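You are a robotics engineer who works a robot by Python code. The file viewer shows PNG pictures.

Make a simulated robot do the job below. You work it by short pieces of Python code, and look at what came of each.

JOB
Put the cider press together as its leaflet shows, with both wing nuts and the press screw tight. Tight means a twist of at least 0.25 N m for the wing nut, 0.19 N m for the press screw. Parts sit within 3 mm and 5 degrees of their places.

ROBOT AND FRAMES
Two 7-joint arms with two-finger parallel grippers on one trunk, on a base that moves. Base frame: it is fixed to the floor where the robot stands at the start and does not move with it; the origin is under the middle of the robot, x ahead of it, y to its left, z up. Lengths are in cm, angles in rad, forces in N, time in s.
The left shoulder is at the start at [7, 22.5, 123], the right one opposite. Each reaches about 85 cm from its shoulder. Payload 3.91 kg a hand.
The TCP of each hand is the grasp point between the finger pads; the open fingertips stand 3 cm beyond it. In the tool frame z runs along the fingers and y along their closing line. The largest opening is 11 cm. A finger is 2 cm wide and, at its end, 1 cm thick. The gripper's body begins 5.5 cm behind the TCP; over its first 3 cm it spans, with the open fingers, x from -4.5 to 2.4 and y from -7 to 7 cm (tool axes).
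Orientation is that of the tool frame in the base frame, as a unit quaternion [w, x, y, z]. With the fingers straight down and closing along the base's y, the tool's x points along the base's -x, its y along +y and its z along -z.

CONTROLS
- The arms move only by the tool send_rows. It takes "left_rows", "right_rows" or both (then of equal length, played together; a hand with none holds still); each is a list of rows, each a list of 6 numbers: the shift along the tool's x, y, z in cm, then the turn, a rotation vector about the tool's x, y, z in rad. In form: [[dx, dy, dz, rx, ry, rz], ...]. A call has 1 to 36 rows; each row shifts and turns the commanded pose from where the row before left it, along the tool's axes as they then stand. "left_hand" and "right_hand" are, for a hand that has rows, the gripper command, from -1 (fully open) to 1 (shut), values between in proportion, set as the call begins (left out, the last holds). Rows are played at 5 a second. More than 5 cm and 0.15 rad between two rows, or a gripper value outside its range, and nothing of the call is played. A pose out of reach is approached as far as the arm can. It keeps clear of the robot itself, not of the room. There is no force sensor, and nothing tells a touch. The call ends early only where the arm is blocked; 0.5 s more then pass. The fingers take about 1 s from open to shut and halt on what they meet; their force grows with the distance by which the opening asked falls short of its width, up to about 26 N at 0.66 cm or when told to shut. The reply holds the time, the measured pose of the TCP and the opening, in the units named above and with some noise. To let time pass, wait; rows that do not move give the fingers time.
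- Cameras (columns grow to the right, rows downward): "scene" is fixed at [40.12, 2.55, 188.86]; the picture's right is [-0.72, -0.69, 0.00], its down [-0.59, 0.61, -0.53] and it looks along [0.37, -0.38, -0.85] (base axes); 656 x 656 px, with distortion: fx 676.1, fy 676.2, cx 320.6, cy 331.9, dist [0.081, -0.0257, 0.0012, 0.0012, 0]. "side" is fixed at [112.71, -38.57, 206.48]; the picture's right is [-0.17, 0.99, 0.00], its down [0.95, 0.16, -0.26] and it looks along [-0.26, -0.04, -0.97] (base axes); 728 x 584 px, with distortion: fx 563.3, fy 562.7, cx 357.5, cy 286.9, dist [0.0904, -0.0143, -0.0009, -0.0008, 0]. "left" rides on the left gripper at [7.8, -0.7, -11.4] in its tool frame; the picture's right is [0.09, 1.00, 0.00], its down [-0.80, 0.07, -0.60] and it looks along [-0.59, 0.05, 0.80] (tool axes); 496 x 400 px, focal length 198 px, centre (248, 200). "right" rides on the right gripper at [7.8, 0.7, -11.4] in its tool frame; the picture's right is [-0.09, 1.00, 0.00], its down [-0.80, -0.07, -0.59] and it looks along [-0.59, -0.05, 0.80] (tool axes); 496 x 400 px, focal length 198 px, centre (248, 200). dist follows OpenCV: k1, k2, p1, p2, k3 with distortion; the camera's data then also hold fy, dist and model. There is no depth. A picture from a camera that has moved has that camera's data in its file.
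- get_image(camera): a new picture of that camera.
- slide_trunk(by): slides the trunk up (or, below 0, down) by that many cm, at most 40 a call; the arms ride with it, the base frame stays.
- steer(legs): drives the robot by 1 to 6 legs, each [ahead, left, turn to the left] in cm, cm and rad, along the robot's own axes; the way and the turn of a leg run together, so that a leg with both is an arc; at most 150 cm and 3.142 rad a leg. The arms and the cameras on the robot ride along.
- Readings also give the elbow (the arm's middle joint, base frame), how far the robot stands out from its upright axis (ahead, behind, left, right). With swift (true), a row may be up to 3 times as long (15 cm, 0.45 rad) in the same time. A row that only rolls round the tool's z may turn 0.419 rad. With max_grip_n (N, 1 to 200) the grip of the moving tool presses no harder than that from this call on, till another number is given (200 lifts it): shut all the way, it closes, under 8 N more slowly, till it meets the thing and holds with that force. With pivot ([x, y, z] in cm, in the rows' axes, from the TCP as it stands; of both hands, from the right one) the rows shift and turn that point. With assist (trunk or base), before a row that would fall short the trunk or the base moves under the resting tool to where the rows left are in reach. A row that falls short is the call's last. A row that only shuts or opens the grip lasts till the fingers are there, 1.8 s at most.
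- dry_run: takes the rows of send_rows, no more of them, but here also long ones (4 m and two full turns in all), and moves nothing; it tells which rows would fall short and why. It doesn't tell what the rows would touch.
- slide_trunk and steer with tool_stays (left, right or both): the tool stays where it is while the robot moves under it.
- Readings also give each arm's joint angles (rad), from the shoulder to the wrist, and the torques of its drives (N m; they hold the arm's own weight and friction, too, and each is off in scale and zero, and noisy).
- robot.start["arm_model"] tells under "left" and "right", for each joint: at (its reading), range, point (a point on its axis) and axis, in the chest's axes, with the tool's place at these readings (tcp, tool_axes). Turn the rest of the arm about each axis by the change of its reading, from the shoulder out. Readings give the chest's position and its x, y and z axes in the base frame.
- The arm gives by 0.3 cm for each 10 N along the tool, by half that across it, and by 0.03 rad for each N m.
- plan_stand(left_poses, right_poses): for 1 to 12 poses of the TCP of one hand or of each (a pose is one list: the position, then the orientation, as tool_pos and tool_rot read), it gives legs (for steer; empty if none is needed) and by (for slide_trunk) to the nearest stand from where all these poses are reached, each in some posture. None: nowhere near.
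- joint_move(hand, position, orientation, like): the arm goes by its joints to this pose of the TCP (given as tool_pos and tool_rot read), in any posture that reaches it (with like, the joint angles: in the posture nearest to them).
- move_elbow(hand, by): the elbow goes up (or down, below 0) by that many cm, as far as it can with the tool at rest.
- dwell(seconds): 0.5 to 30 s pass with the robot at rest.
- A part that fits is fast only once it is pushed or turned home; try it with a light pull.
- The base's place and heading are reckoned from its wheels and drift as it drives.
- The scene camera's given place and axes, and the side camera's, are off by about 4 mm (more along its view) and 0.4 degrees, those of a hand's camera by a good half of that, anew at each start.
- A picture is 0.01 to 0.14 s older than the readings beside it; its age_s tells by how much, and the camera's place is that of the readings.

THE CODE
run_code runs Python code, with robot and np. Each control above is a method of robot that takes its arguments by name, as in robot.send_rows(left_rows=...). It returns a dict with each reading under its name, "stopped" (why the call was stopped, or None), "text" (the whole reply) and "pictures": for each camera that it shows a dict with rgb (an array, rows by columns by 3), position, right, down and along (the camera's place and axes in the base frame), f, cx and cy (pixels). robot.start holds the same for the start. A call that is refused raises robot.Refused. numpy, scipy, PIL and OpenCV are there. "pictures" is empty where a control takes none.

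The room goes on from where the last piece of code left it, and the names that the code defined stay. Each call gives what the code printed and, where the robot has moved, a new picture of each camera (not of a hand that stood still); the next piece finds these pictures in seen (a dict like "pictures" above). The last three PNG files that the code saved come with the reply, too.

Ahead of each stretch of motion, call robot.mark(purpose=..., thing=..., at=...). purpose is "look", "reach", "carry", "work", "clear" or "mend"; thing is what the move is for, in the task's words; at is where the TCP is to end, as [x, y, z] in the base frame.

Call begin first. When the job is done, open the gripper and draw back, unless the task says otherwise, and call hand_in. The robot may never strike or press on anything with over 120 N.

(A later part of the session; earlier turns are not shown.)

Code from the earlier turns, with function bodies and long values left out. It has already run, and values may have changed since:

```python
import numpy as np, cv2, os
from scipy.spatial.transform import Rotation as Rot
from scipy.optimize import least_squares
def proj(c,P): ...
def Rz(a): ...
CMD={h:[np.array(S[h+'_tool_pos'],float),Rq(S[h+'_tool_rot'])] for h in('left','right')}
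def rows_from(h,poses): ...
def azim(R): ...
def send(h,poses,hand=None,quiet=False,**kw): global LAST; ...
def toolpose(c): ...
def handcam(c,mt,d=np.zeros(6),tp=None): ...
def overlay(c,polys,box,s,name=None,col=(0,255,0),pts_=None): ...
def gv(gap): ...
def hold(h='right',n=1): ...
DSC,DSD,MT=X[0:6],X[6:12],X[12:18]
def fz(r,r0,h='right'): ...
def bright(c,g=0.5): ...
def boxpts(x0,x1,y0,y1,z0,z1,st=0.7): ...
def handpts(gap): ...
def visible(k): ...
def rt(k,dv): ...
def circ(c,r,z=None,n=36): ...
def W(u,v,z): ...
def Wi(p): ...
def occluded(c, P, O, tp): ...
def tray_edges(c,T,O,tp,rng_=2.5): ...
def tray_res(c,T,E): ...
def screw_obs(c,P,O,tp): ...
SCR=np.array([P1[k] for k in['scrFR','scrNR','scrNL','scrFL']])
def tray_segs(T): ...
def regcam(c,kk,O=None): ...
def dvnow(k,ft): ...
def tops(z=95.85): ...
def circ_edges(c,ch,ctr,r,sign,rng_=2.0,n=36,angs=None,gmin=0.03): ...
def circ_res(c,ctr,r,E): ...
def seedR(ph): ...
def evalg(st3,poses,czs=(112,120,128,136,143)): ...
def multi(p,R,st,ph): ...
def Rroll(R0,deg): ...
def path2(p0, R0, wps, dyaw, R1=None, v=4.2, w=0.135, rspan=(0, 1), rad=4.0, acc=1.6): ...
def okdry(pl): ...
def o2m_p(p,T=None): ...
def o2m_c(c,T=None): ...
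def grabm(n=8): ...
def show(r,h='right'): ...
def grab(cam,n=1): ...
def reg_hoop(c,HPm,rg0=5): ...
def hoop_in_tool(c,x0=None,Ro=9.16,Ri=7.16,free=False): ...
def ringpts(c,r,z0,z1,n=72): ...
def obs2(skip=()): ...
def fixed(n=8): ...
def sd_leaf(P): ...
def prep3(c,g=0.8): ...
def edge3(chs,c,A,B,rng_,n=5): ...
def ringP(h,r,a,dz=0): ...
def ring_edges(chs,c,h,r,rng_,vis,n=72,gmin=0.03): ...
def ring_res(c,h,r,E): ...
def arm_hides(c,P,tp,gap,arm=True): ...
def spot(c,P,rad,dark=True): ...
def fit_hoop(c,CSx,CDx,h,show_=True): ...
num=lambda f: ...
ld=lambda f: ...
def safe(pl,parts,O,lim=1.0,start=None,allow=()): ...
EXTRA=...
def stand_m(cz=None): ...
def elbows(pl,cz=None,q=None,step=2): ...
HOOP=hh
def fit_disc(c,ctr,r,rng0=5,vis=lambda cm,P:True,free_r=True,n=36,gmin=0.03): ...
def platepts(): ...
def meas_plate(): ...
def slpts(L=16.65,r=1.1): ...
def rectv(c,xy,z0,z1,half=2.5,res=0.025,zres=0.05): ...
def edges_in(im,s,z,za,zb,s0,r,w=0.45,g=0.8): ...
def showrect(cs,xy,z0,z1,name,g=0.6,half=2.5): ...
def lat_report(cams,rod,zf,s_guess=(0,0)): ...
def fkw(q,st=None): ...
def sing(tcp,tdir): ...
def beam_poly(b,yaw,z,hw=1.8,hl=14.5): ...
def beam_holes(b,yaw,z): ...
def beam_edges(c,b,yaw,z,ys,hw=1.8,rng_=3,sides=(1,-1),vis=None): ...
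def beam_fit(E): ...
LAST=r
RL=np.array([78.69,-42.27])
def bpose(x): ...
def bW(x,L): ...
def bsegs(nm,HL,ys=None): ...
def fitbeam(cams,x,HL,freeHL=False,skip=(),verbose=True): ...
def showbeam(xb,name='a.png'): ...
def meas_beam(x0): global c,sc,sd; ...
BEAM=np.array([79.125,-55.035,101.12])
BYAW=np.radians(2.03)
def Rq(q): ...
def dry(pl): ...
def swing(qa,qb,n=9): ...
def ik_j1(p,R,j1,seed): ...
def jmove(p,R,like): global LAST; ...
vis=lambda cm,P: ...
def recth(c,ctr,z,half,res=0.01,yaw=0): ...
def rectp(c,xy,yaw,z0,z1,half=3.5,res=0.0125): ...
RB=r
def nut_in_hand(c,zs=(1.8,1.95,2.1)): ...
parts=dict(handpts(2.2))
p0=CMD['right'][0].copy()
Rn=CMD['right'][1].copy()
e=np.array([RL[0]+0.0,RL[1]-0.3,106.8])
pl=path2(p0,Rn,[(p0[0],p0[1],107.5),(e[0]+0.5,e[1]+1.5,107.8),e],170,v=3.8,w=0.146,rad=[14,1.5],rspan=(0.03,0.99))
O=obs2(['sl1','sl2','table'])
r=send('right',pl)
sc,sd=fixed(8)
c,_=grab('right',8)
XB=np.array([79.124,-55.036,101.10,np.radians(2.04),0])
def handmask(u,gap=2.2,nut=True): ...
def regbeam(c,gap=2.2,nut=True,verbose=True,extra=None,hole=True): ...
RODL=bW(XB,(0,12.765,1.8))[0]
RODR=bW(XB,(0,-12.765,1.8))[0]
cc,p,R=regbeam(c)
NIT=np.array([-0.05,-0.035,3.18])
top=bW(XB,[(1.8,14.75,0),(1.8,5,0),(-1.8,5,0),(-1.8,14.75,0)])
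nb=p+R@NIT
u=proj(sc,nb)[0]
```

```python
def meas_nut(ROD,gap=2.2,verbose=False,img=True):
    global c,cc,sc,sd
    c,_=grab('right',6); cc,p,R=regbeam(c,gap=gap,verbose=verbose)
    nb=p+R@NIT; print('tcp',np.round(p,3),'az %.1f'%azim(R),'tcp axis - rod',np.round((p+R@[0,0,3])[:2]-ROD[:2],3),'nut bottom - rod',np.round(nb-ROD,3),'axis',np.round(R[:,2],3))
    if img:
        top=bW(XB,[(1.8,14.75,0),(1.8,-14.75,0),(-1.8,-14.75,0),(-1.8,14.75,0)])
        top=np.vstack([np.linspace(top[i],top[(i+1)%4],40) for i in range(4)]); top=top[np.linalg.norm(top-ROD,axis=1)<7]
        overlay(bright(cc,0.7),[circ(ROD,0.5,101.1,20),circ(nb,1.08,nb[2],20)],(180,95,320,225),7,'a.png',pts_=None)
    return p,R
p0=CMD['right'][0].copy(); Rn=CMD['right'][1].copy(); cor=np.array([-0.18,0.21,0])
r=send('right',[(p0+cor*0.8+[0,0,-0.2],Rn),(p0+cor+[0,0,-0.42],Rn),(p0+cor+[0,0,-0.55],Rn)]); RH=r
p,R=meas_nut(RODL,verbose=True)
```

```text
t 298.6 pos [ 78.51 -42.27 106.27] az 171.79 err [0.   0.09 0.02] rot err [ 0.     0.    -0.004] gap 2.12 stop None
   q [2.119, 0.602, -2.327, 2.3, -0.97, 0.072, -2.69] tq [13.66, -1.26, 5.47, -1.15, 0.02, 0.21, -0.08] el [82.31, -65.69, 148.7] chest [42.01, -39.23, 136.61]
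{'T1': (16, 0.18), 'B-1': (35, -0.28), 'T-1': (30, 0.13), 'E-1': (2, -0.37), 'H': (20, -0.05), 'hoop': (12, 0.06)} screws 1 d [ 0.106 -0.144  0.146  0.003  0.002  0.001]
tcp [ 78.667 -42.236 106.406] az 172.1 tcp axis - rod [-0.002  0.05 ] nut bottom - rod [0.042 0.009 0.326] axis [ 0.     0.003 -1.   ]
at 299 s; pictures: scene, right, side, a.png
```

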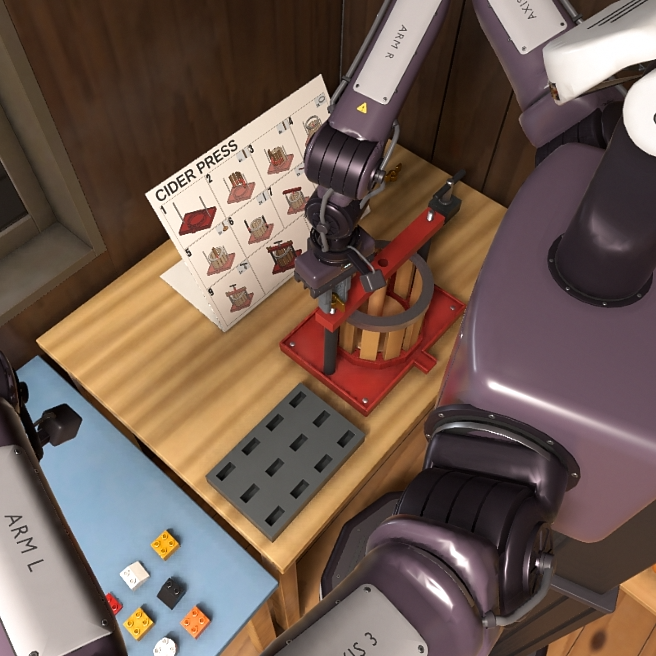

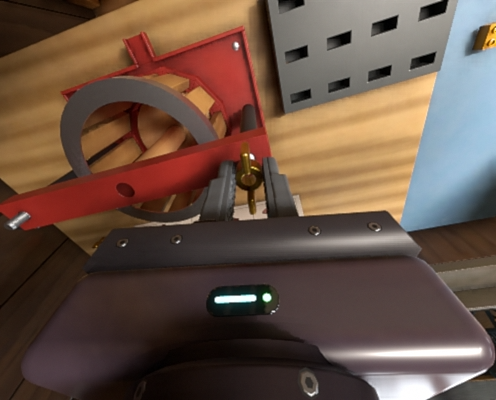

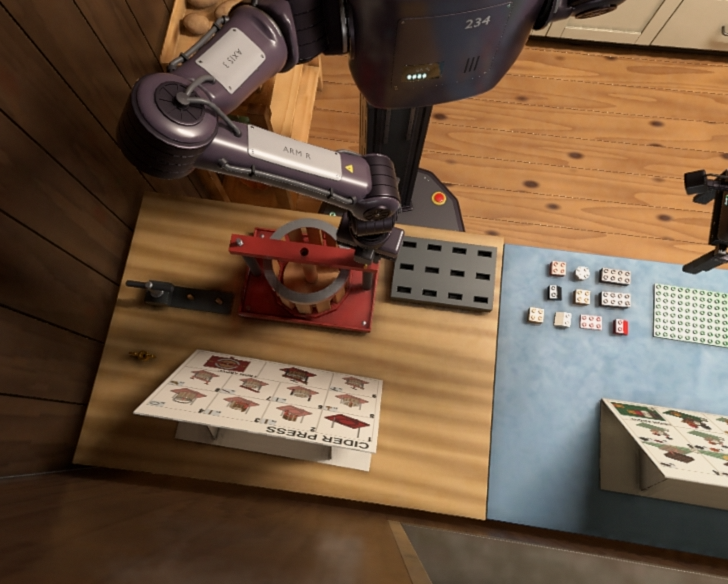

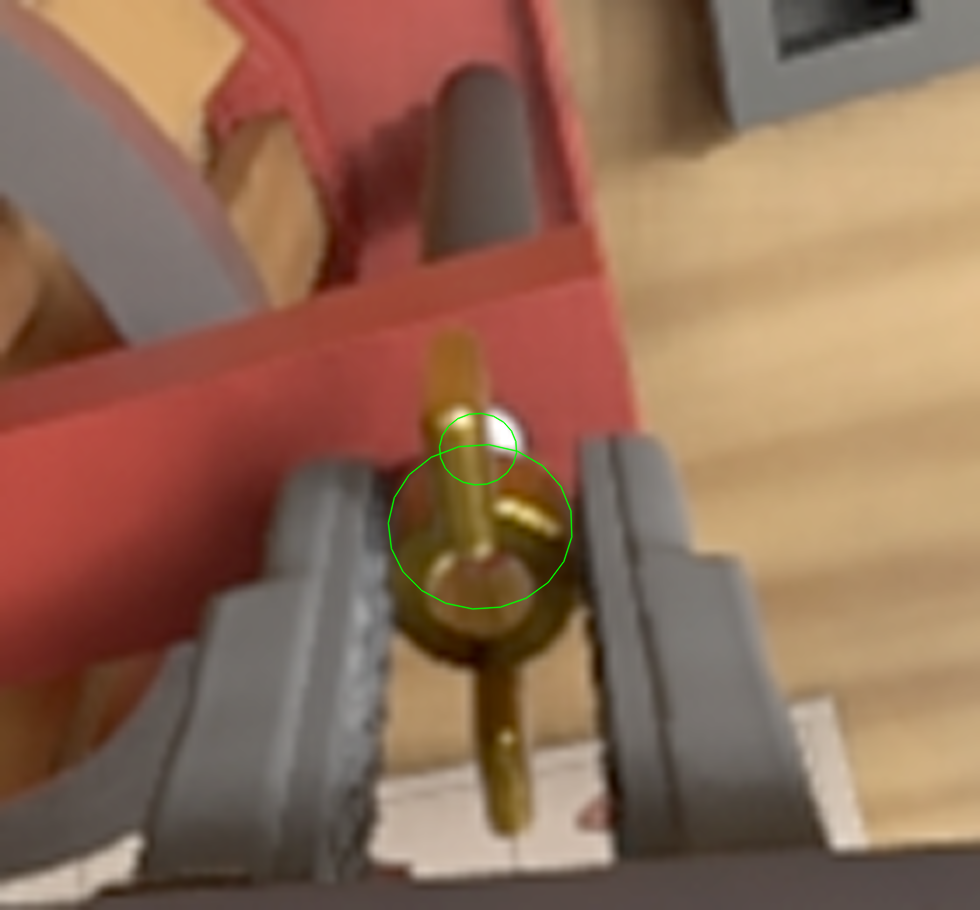

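```python
p0=CMD['right'][0].copy(); cor=np.array([-0.02,0.0,0])
r=send('right',[(p0+cor+[0,0,-0.25],Rn),(p0+cor+[0,0,-0.5],Rn),(p0+cor+[0,0,-0.7],Rn)]); print('fz',fz(r,RH))
p,R=meas_nut(RODL)
```

```text
t 299.7 pos [ 78.33 -42.25 105.57] az 171.91 err [-0.16  0.11  0.02] rot err [ 0.     0.002 -0.002] gap 2.12 stop None
   q [2.101, 0.599, -2.335, 2.293, -0.962, 0.052, -2.695] tq [13.2, -1.79, 4.91, -1.9, -0.32, 0.13, -0.13] el [82.68, -65.77, 148.01] chest [41.9, -39.17, 136.57]
fz 1.9
tcp [ 78.554 -42.204 105.787] az 172.0 tcp axis - rod [-0.113  0.076] nut bottom - rod [-0.068  0.034 -0.293] axis [ 0.001  0.    -1.   ]
at 300 s; pictures: scene, right, side, a.png
```

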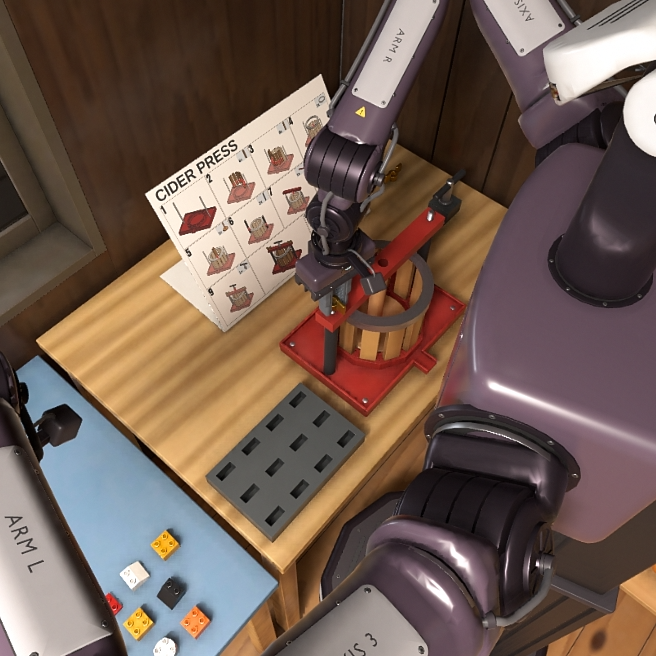

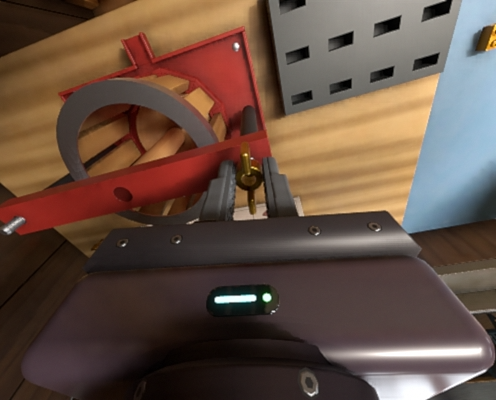

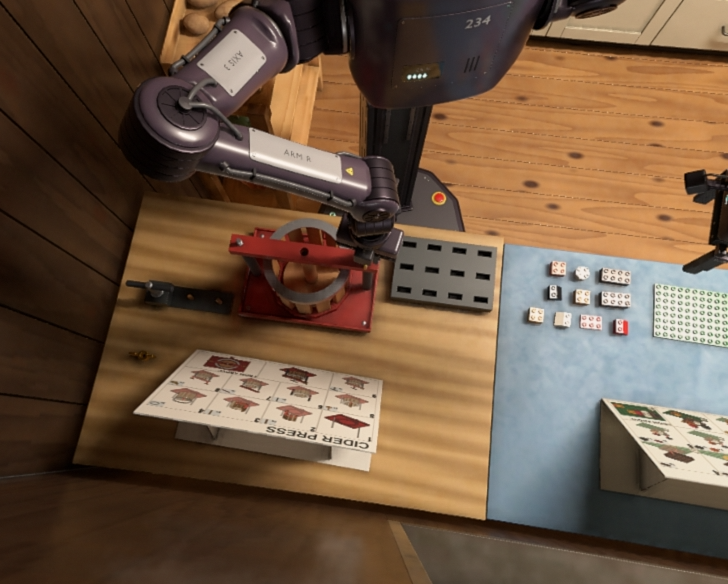

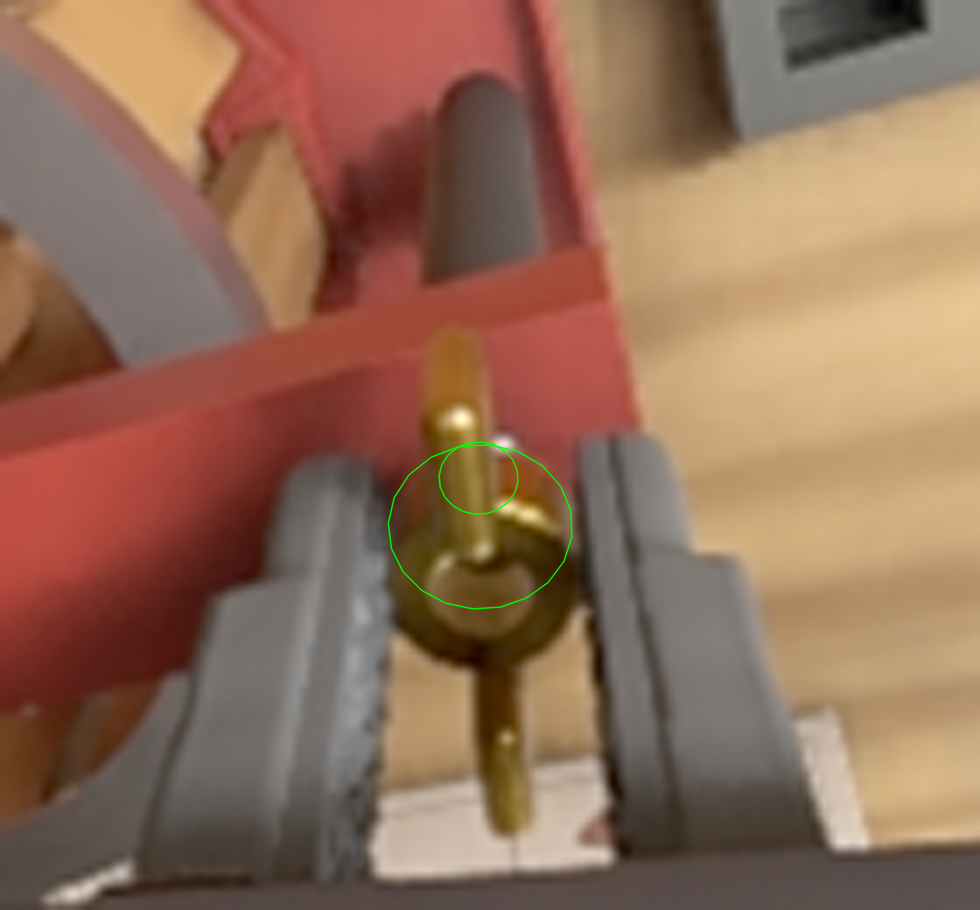

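```python
p0=CMD['right'][0].copy(); cor=np.array([0.06,-0.03,0])
r=send('right',[(p0+cor+[0,0,-0.2],Rn),(p0+cor+[0,0,-0.4],Rn)]); print('fz',fz(r,RH))
p,R=meas_nut(RODL); nut_in_hand(c,(1.87,))
```

```text
t 300.3 pos [ 78.53 -42.28 105.34] az 171.91 err [-0.02  0.11  0.19] rot err [ 0.     0.004 -0.002] gap 2.12 stop None
   q [2.091, 0.595, -2.339, 2.288, -0.956, 0.045, -2.698] tq [14.06, -0.91, 4.62, -1.66, -0.34, -0.05, -0.11] el [82.48, -65.36, 147.91] chest [41.9, -39.17, 136.57]
fz 0.6
tcp [ 78.554 -42.208 105.41 ] az 172.0 tcp axis - rod [-0.114  0.069] nut bottom - rod [-0.069  0.028 -0.67 ] axis [ 0.    -0.001 -1.   ]
  dz 1.87 tool [-0.067 -0.034  1.87 ] r 0.568 21 0.15
at 300 s; pictures: scene, right, side, a.png
```

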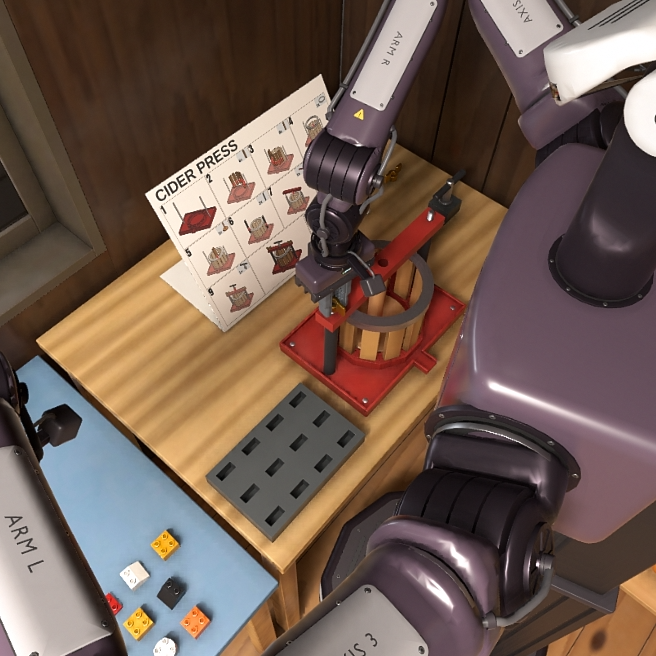

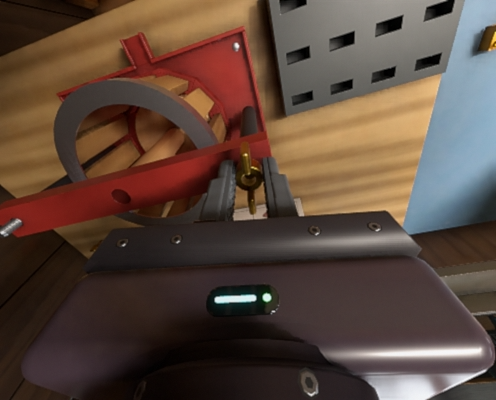

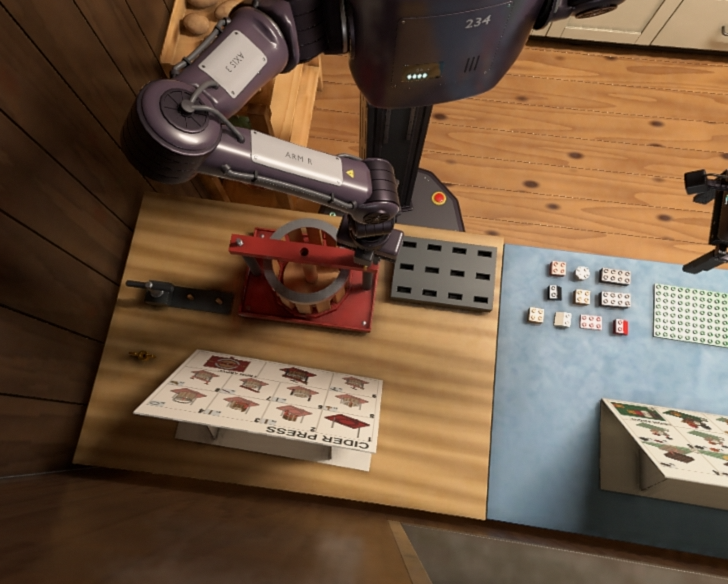

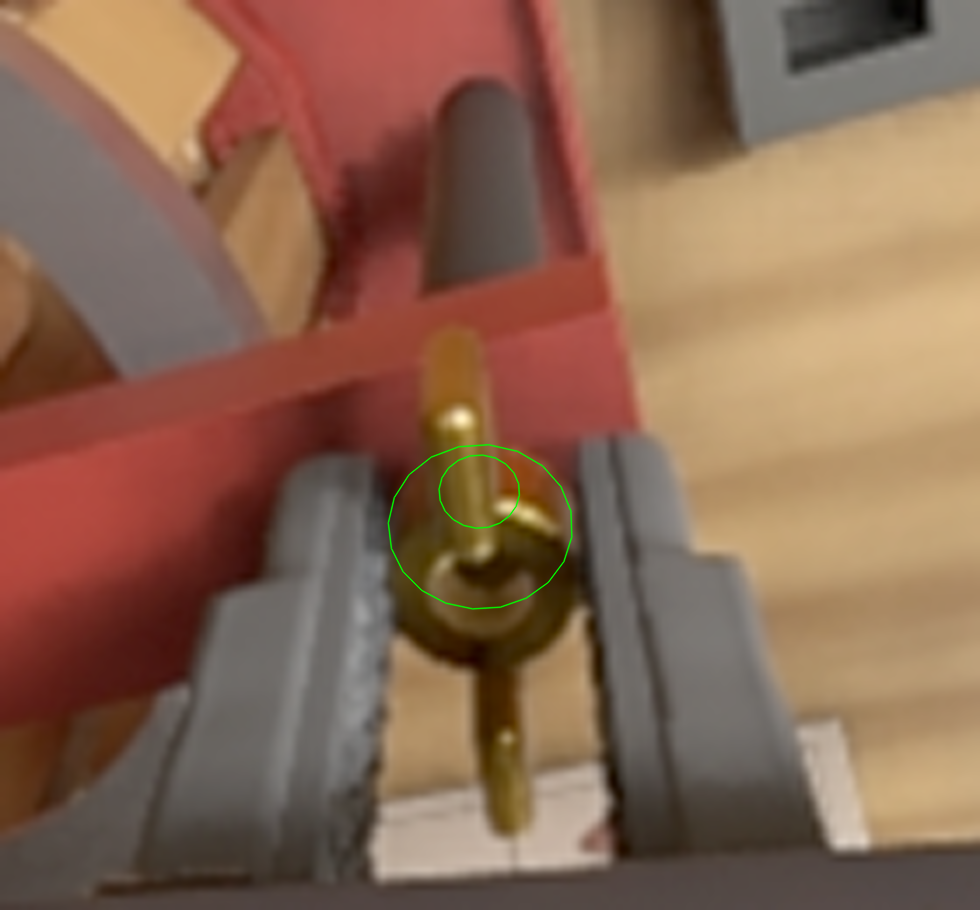

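```python
p0=CMD['right'][0].copy(); cor=np.array([0.03,-0.02,0])
r=send('right',[(p0+cor+[0,0,-0.3],Rn),(p0+cor+[0,0,-0.6],Rn)]); print('fz',fz(r,RH))
p,R=meas_nut(RODL); nut_in_hand(c,(1.87,))
```

```text
t 301.0 pos [ 78.41 -42.12 104.85] az 172.02 err [-0.17  0.29  0.3 ] rot err [0.002 0.004 0.   ] gap 2.12 stop None
   q [2.079, 0.595, -2.346, 2.281, -0.948, 0.033, -2.709] tq [12.88, -1.31, 3.85, -2.96, -0.99, -0.36, -0.11] el [82.62, -65.63, 147.89] chest [41.88, -39.22, 136.46]
fz 4.4
tcp [ 78.529 -42.167 105.039] az 172.2 tcp axis - rod [-0.143  0.124] nut bottom - rod [-0.098  0.084 -1.041] axis [-0.001  0.004 -1.   ]
  dz 1.87 tool [-0.083 -0.056  1.87 ] r 0.528 23 0.31
at 301 s; pictures: scene, right, side, a.png
```

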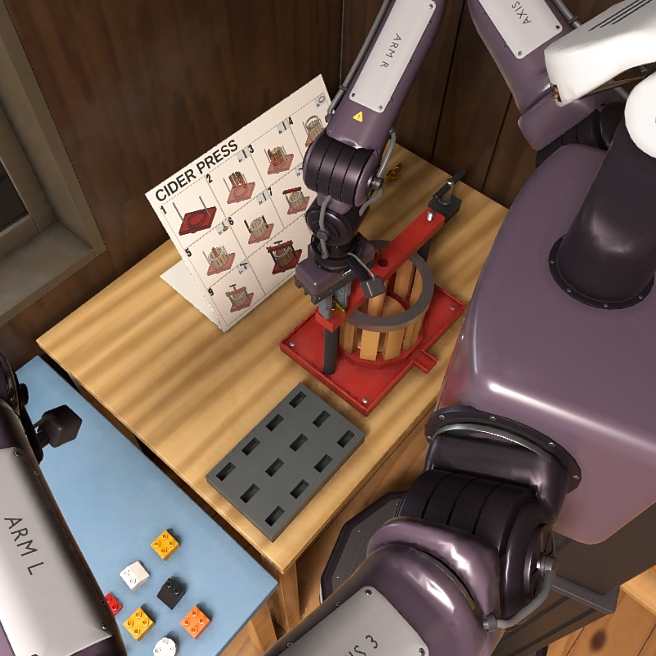

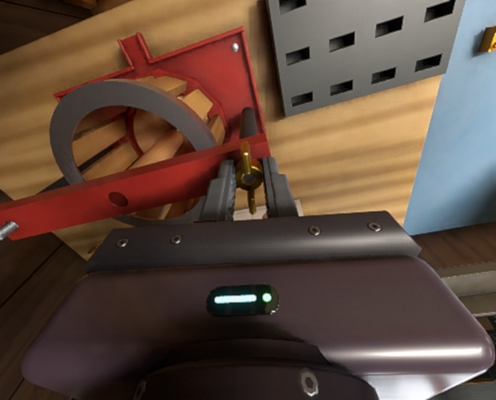

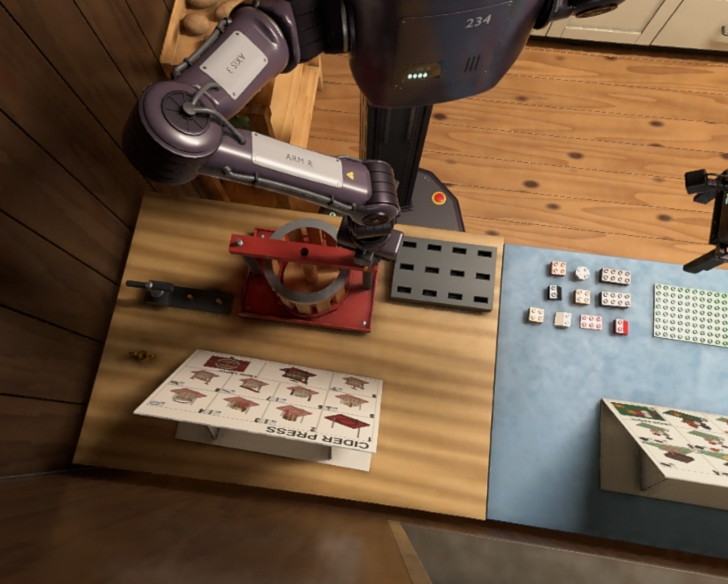

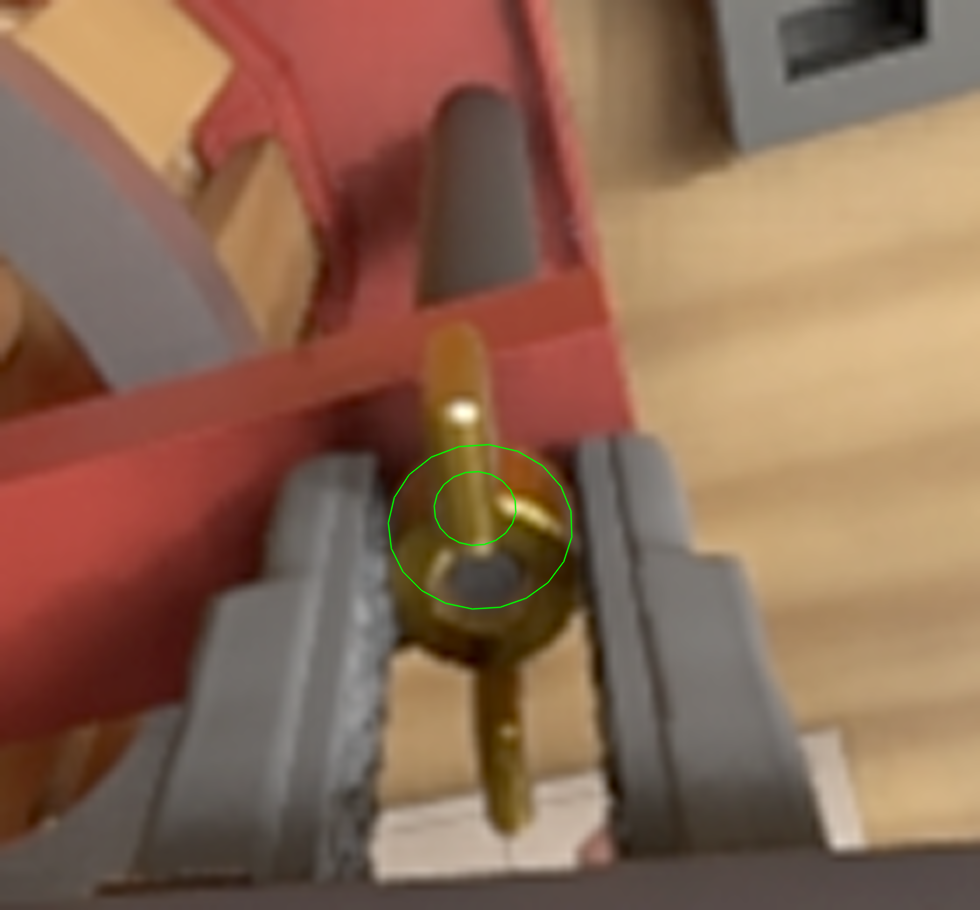

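```python
def rollrows(deg,step=0.40,first=None,ease=True):
    # pure rolls about the tool's z (deg>0: clockwise from above)
    p,R=CMD['right'][0].copy(),CMD['right'][1].copy(); out=[]; a=np.radians(deg); sg=np.sign(a); a=abs(a)
    if first is not None:
        a0=min(0.13,a); p=p+first; R=R@Rz(sg*a0); out.append((p.copy(),R.copy())); a-=a0
    if a>1e-6:
        n=int(np.ceil(a/step+(0.5 if ease and a>step else 0))); w=np.ones(n)
        if ease and n>2: w[-1]=0.5
        if (w/w.sum()*a).max()>step: w=np.ones(n)
        for da in w/w.sum()*a: R=R@Rz(sg*da); out.append((p.copy(),R.copy()))
    return out
def tq7(r): return r['right_joint torques'][6]
robot.mark(purpose='work',thing='left wing nut',at=[78.67,-42.28,104.3])
pl=rollrows(120,0.33,first=np.array([0.05,-0.05,0])); print(np.round(rows_from('right',pl),3))
r=send('right',pl); print('fz',fz(r,RH),'tq7',tq7(r))
p,R=meas_nut(RODL,verbose=True); nut_in_hand(c,(1.87,))
```

```text
[[-0.056 -0.043  0.     0.    -0.     0.13 ]
 [ 0.     0.     0.     0.    -0.     0.302]
 [ 0.     0.     0.     0.    -0.     0.302]
 [ 0.     0.     0.     0.    -0.     0.302]
 [ 0.     0.     0.    -0.    -0.     0.302]
 [ 0.     0.     0.    -0.    -0.     0.302]
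 [ 0.     0.     0.    -0.    -0.     0.302]
 [ 0.     0.     0.    -0.    -0.     0.151]]
t 303.0 pos [ 78.53 -42.26 104.8 ] az 52.04 err [-0.1   0.2   0.25] rot err [0.005 0.003 0.001] gap 2.12 stop None
   q [1.834, 0.737, -2.072, 2.253, -1.192, -0.049, -0.688] tq [11.7, 0.09, 2.94, -1.28, -1.67, -0.03, -0.07] el [83.56, -68.55, 141.84] chest [41.83, -39.24, 136.76]
fz 9.0 tq7 -0.07
{'B1': (5, -0.04), 'T1': (3, 0.01), 'EB1': (3, 0.08), 'hoop': (6, 0.09)} screws 2 d [0.094 0.007 0.123 0.002 0.001 0.001]
tcp [ 78.745 -42.251 104.86 ] az 52.3 tcp axis - rod [0.055 0.043] nut bottom - rod [-0.004  0.026 -1.219] axis [-0.007  0.005 -1.   ]
  dz 1.87 tool [-0.056 -0.035  1.87 ] r 0.545 19 0.23
at 303 s; pictures: scene, right, side, a.png
```

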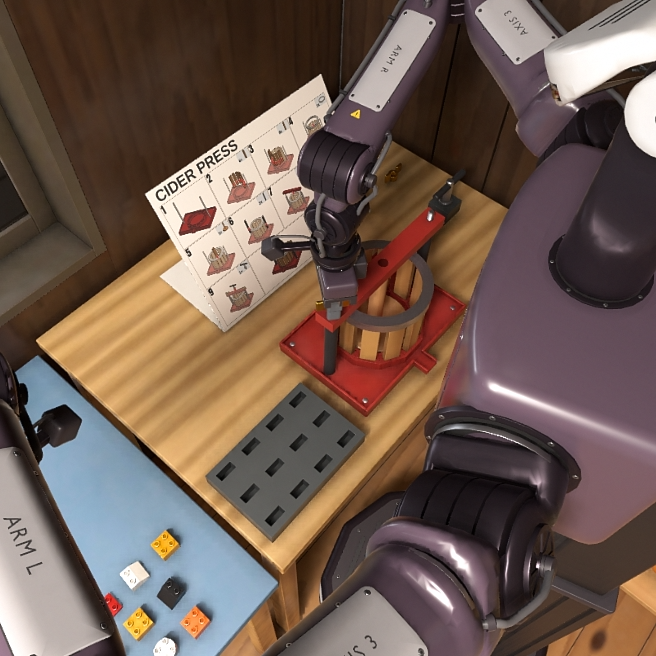

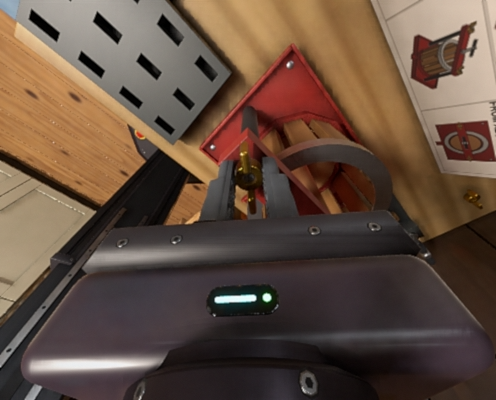

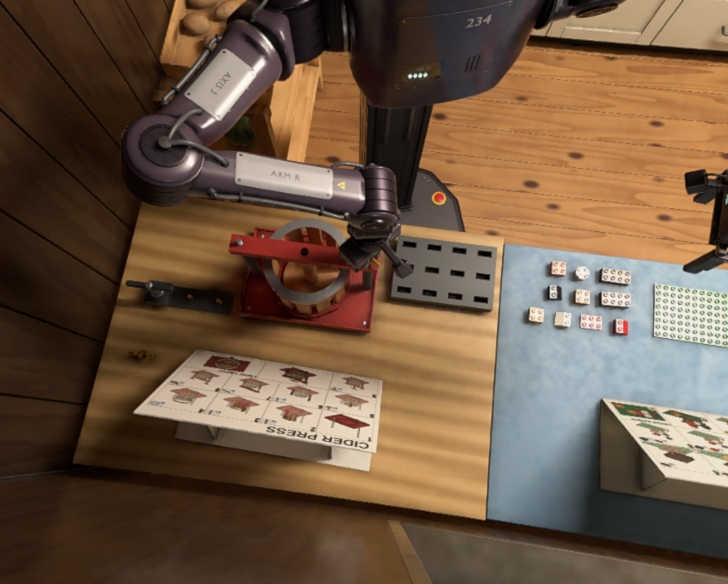

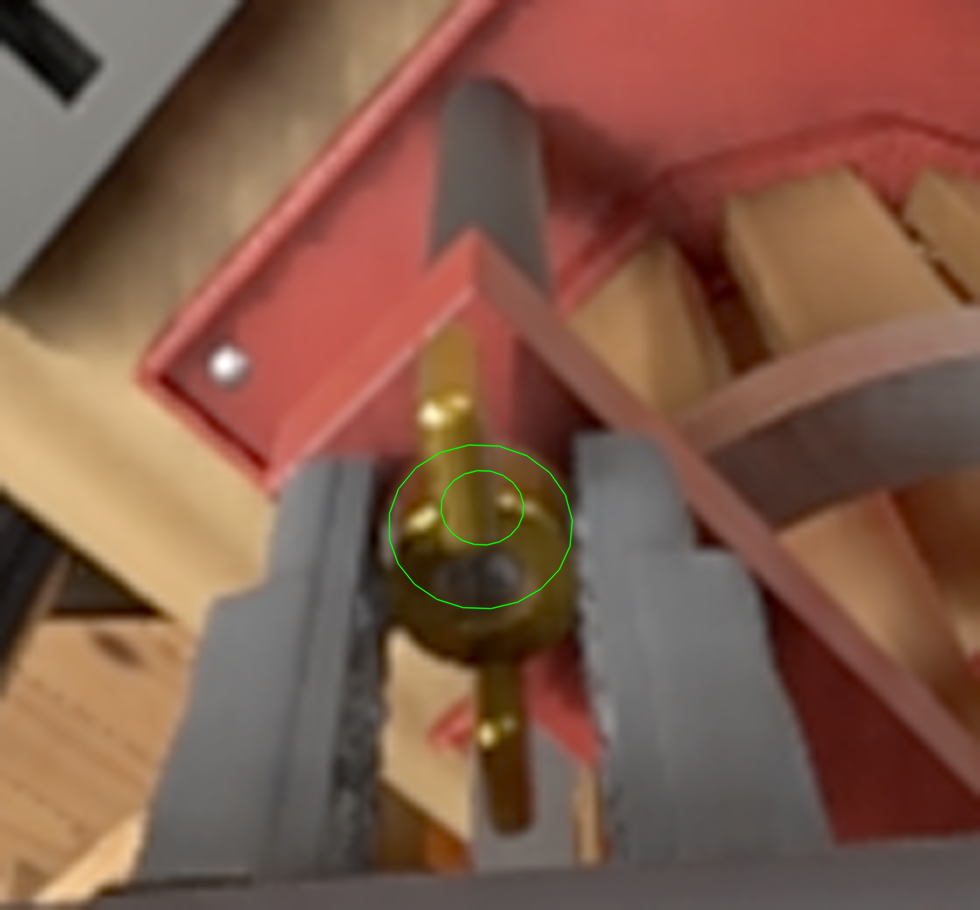

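```python
pl=rollrows(200,0.38,first=np.array([0.0,-0.03,-0.12]))
assert okdry(pl)
r=send('right',pl); print('fz',fz(r,RH),'tq7',tq7(r),r["right joints allow a turn about the tool's z of"])
p,R=meas_nut(RODL,verbose=True); nut_in_hand(c,(1.87,))
sc,sd=fixed(6); nb=p+R@NIT; u=proj(sc,nb)[0]; overlay(bright(sc,0.7),[circ(nb,1.08,nb[2],20),circ(nb,1.08,101.1,20)],(u[0]-25,u[1]-30,u[0]+30,u[1]+25),16,'b.png')
```

```text
11 every row is in reach
t 305.5 pos [ 78.5  -42.33 104.74] az 212.36 err [-0.13  0.16  0.31] rot err [ 0.006 -0.     0.006] gap 2.12 stop None
   q [1.721, 0.777, -1.957, 2.25, -1.276, -0.093, 2.777] tq [12.17, 0.92, 3.96, -1.99, -1.41, -0.43, 0.01] el [83.42, -69.51, 139.35] chest [41.77, -39.18, 136.81]
fz 6.1 tq7 0.01 [0.175, -5.934]
{'T1': (16, 0.1), 'B-1': (21, -0.21), 'T-1': (16, 0.15), 'H': (20, -0.39), 'hoop': (14, 0.0)} screws 1 d [ 0.101  0.131  0.175 -0.001  0.001  0.003]
tcp [ 78.575 -42.238 104.87 ] az 212.5 tcp axis - rod [-0.092  0.061] nut bottom - rod [-0.031  0.06  -1.21 ] axis [ 0.001  0.007 -1.   ]
  dz 1.87 tool [ 0.037 -0.097  1.869] r 0.501 23 0.39
at 305 s; pictures: scene, right, side, a.png, b.png
```

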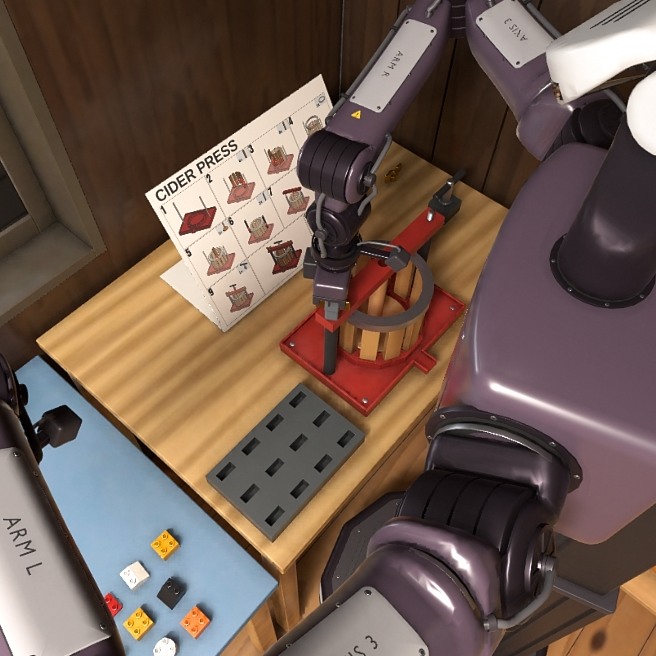

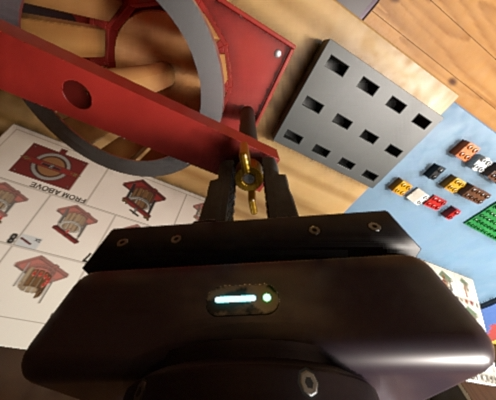

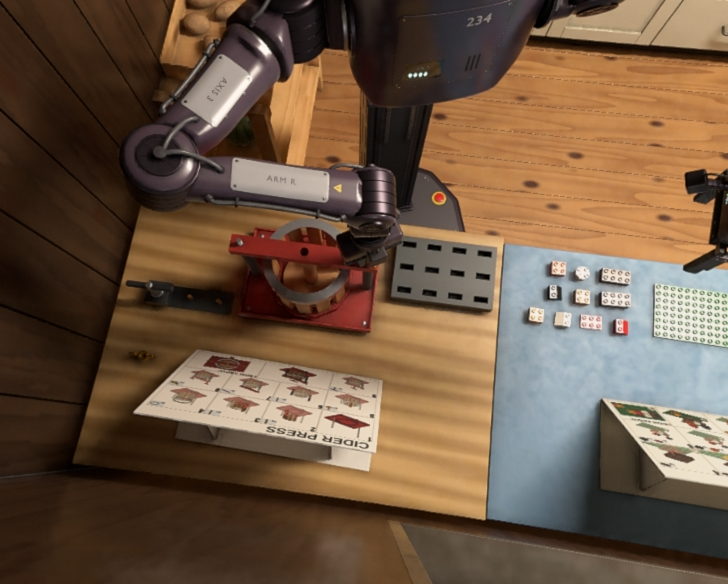

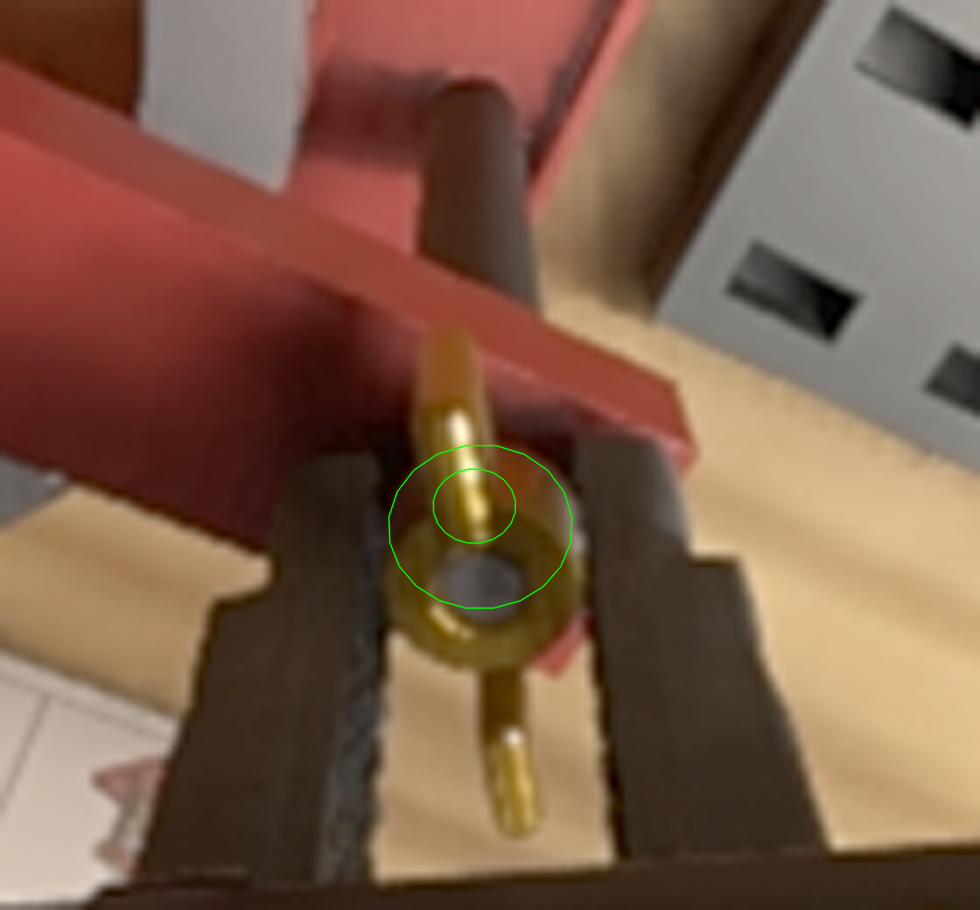

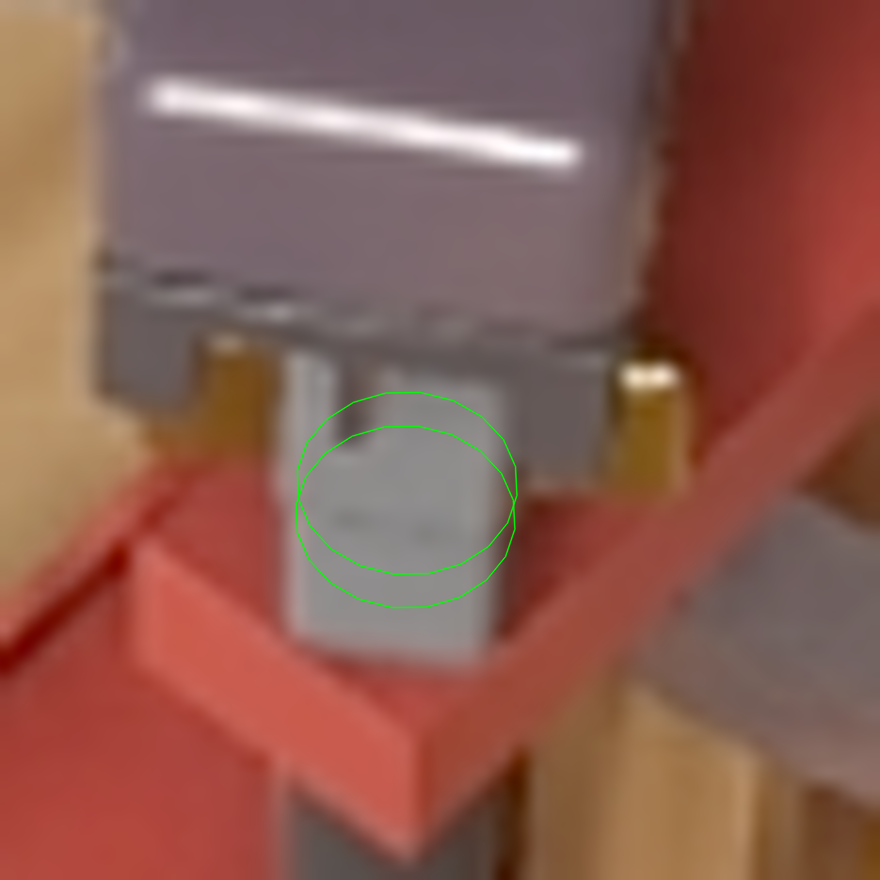

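```python
TURN=320.0
pl=hold()+rollrows(-335,0.41,first=np.array([0.0,0.0,0.0]))
print(len(pl)); assert okdry(pl)
t0=LAST['t']; r=send('right',pl,hand=gv(6.6)); print(r['t']-t0,'tq7',tq7(r),r["right joints allow a turn about the tool's z of"]); RF=r
p,R=meas_nut(RODL,gap=6.6,verbose=True)
sc,sd=fixed(8)
def nutz(cc,ROD,z0):
    # height of the hub's top from its rim, the nut being centred on the rod
    chs=prep3(cc); out=[]
    for rr,rg in ((1.05,2.0),):
        h=np.r_[ROD[:2],z0,0,0]
        far=lambda cm,P:((P[:2]-ROD[:2])@(ROD[:2]-cm['position'][:2])>-0.15*7.8)
        for it in range(2):
            E=ring_edges(chs,cc,h,rr,rg if it==0 else 1.2,far,n=40,gmin=0.03)
            s=least_squares(lambda y:np.r_[ring_res(cc,np.r_[ROD[:2]+y[2:4],y[0],0,0],y[1],E),y[2:4]/0.1],[h[2],rr,0,0],loss='soft_l1',f_scale=0.3); h[2]=s.x[0]; rr=s.x[1]
        print('hub top z,r,dxy',np.round(s.x,3),len(E),round(np.median(np.abs(s.fun)),2))
nutz(cc,RODL,102.95)
overlay(bright(cc,0.7),[circ(RODL,1.08,101.1,24),circ(RODL,1.08,102.95,24),circ(RODL,0.45,102.9,24)],(210,130,290,220),11,'a.png')
u=proj(sc,RODL)[0]; overlay(bright(sc,0.7),[circ(RODL,1.08,101.1,24),circ(RODL,1.08,102.95,24)],(u[0]-25,u[1]-20,u[0]+30,u[1]+30),17,'b.png')
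```

```text
17
17 every row is in reach
t 310.2 pos [ 78.61 -42.4  104.53] az 187.16 err [-0.02  0.09  0.1 ] rot err [-0.002 -0.     0.003] gap 6.63 stop None
   q [1.976, 0.658, -2.246, 2.265, -1.051, -0.01, -3.007] tq [13.26, -1.76, 5.38, -0.91, 0.0, 0.28, -0.08] el [83.4, -66.69, 145.22] chest [41.97, -39.28, 136.7]
4.699999999999989 tq7 -0.08 [6.109, 0.0]
{'T1': (16, 0.15), 'B-1': (23, -0.15), 'T-1': (22, 0.22), 'E1': (8, 0.05), 'H': (20, -0.2), 'hoop': (19, 0.05)} screws 1 d [ 0.104  0.076  0.196  0.002 -0.     0.001]
tcp [ 78.815 -42.439 104.578] az 187.3 tcp axis - rod [ 0.15  -0.162] nut bottom - rod [ 0.204 -0.191 -1.502] axis [ 0.001 -0.001 -1.   ]
hub top z,r,dxy [102.841   1.115  -0.002   0.048] 21 0.18
at 310 s; pictures: scene, right, side, a.png, b.png
```

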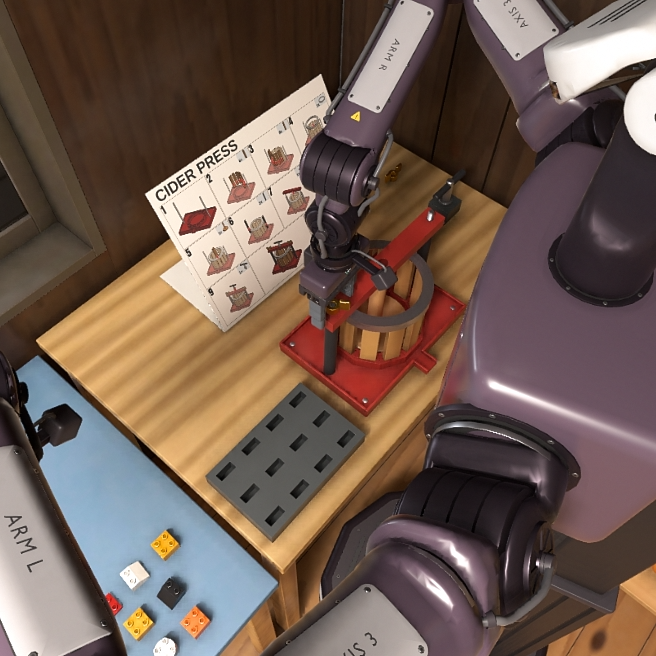

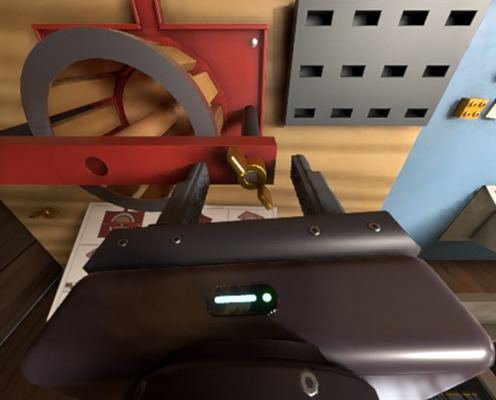

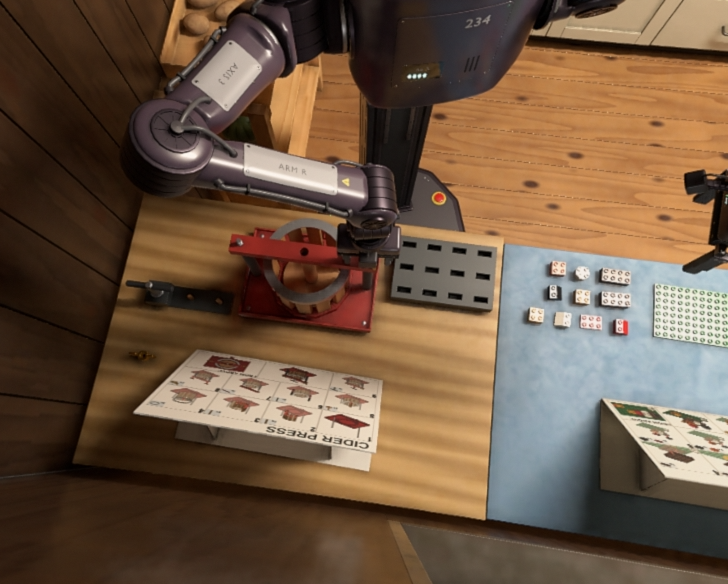

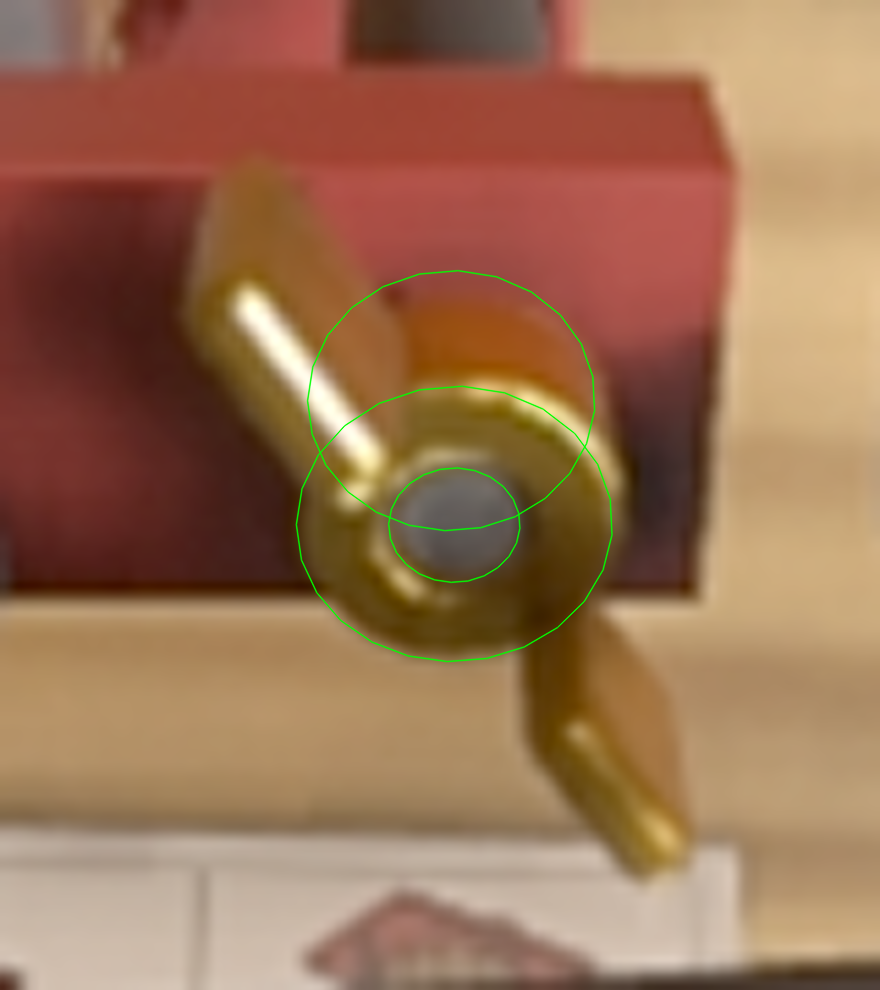

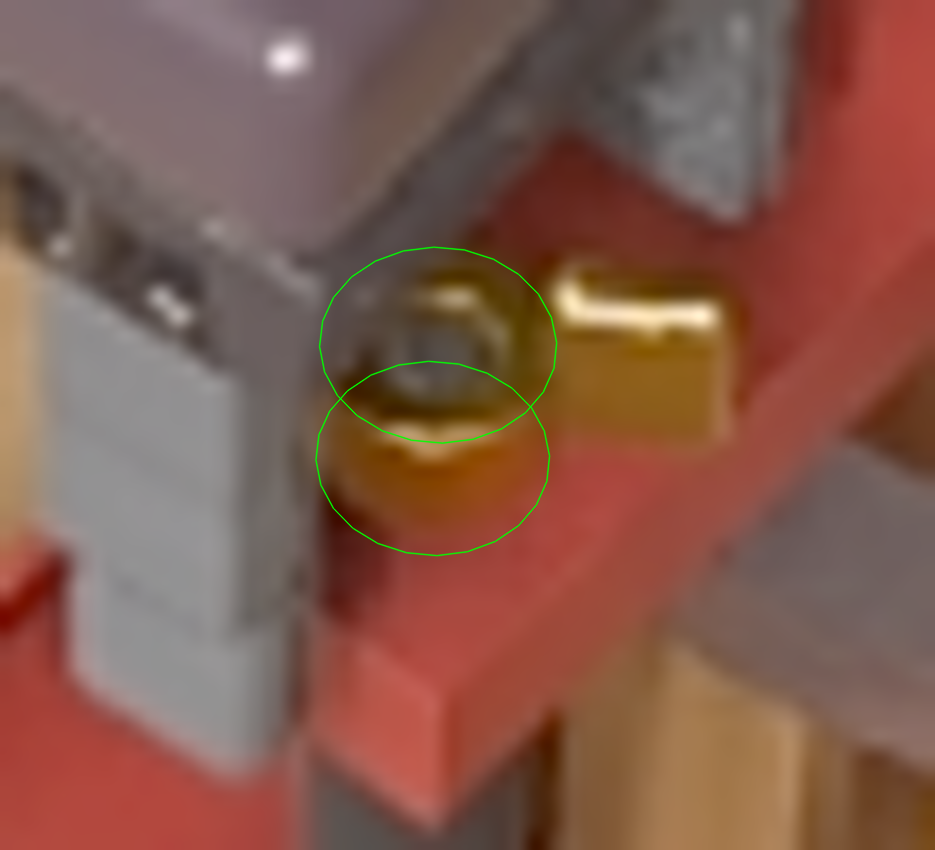

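```python
p0=CMD['right'][0].copy(); Rn=CMD['right'][1].copy(); cor=np.array([-0.11,0.12,0])
r=send('right',[(p0+cor,Rn)]*4,hand=1.0); print('tq7',tq7(r)); assert r['right_finger_gap']<2.4
pl=rollrows(342,0.41,first=np.array([0,0,-0.12])); assert okdry(pl)
r=send('right',pl); TURN+=342; print('fz',fz(r,RF),'tq7',tq7(r),r["right joints allow a turn about the tool's z of"])
p,R=meas_nut(RODL); nutz(cc,RODL,102.7)
```

```text
t 311.4 pos [ 78.43 -42.15 104.23] az 187.04 err [-0.09  0.22 -0.2 ] rot err [-0.002  0.004  0.001] gap 2.01 stop None
   q [1.974, 0.651, -2.239, 2.264, -1.052, -0.007, -2.997] tq [13.48, -1.36, 4.82, -0.23, -0.57, 0.45, 0.01] el [83.23, -66.33, 145.44] chest [41.99, -39.25, 136.7]
tq7 0.01
16 every row is in reach
t 315.2 pos [ 78.34 -42.31 104.3 ] az 204.66 err [-0.18  0.06 -0.01] rot err [-0.001 -0.004 -0.006] gap 2.02 stop None
   q [1.71, 0.768, -1.944, 2.248, -1.292, -0.099, 2.923] tq [12.38, -0.65, 4.86, 0.55, -0.96, 0.52, 0.0] el [83.55, -68.98, 138.88] chest [42.02, -39.29, 136.49]
fz 2.2 tq7 0.0 [0.0, -5.934]
tcp [ 78.627 -42.16  104.513] az 204.7 tcp axis - rod [-0.027  0.12 ] nut bottom - rod [ 0.034  0.109 -1.566] axis [ 0.005  0.    -1.   ]
hub top z,r,dxy [103.105   0.93   -0.009   0.043] 12 0.16
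at 315 s; pictures: scene, right, side, a.png
```

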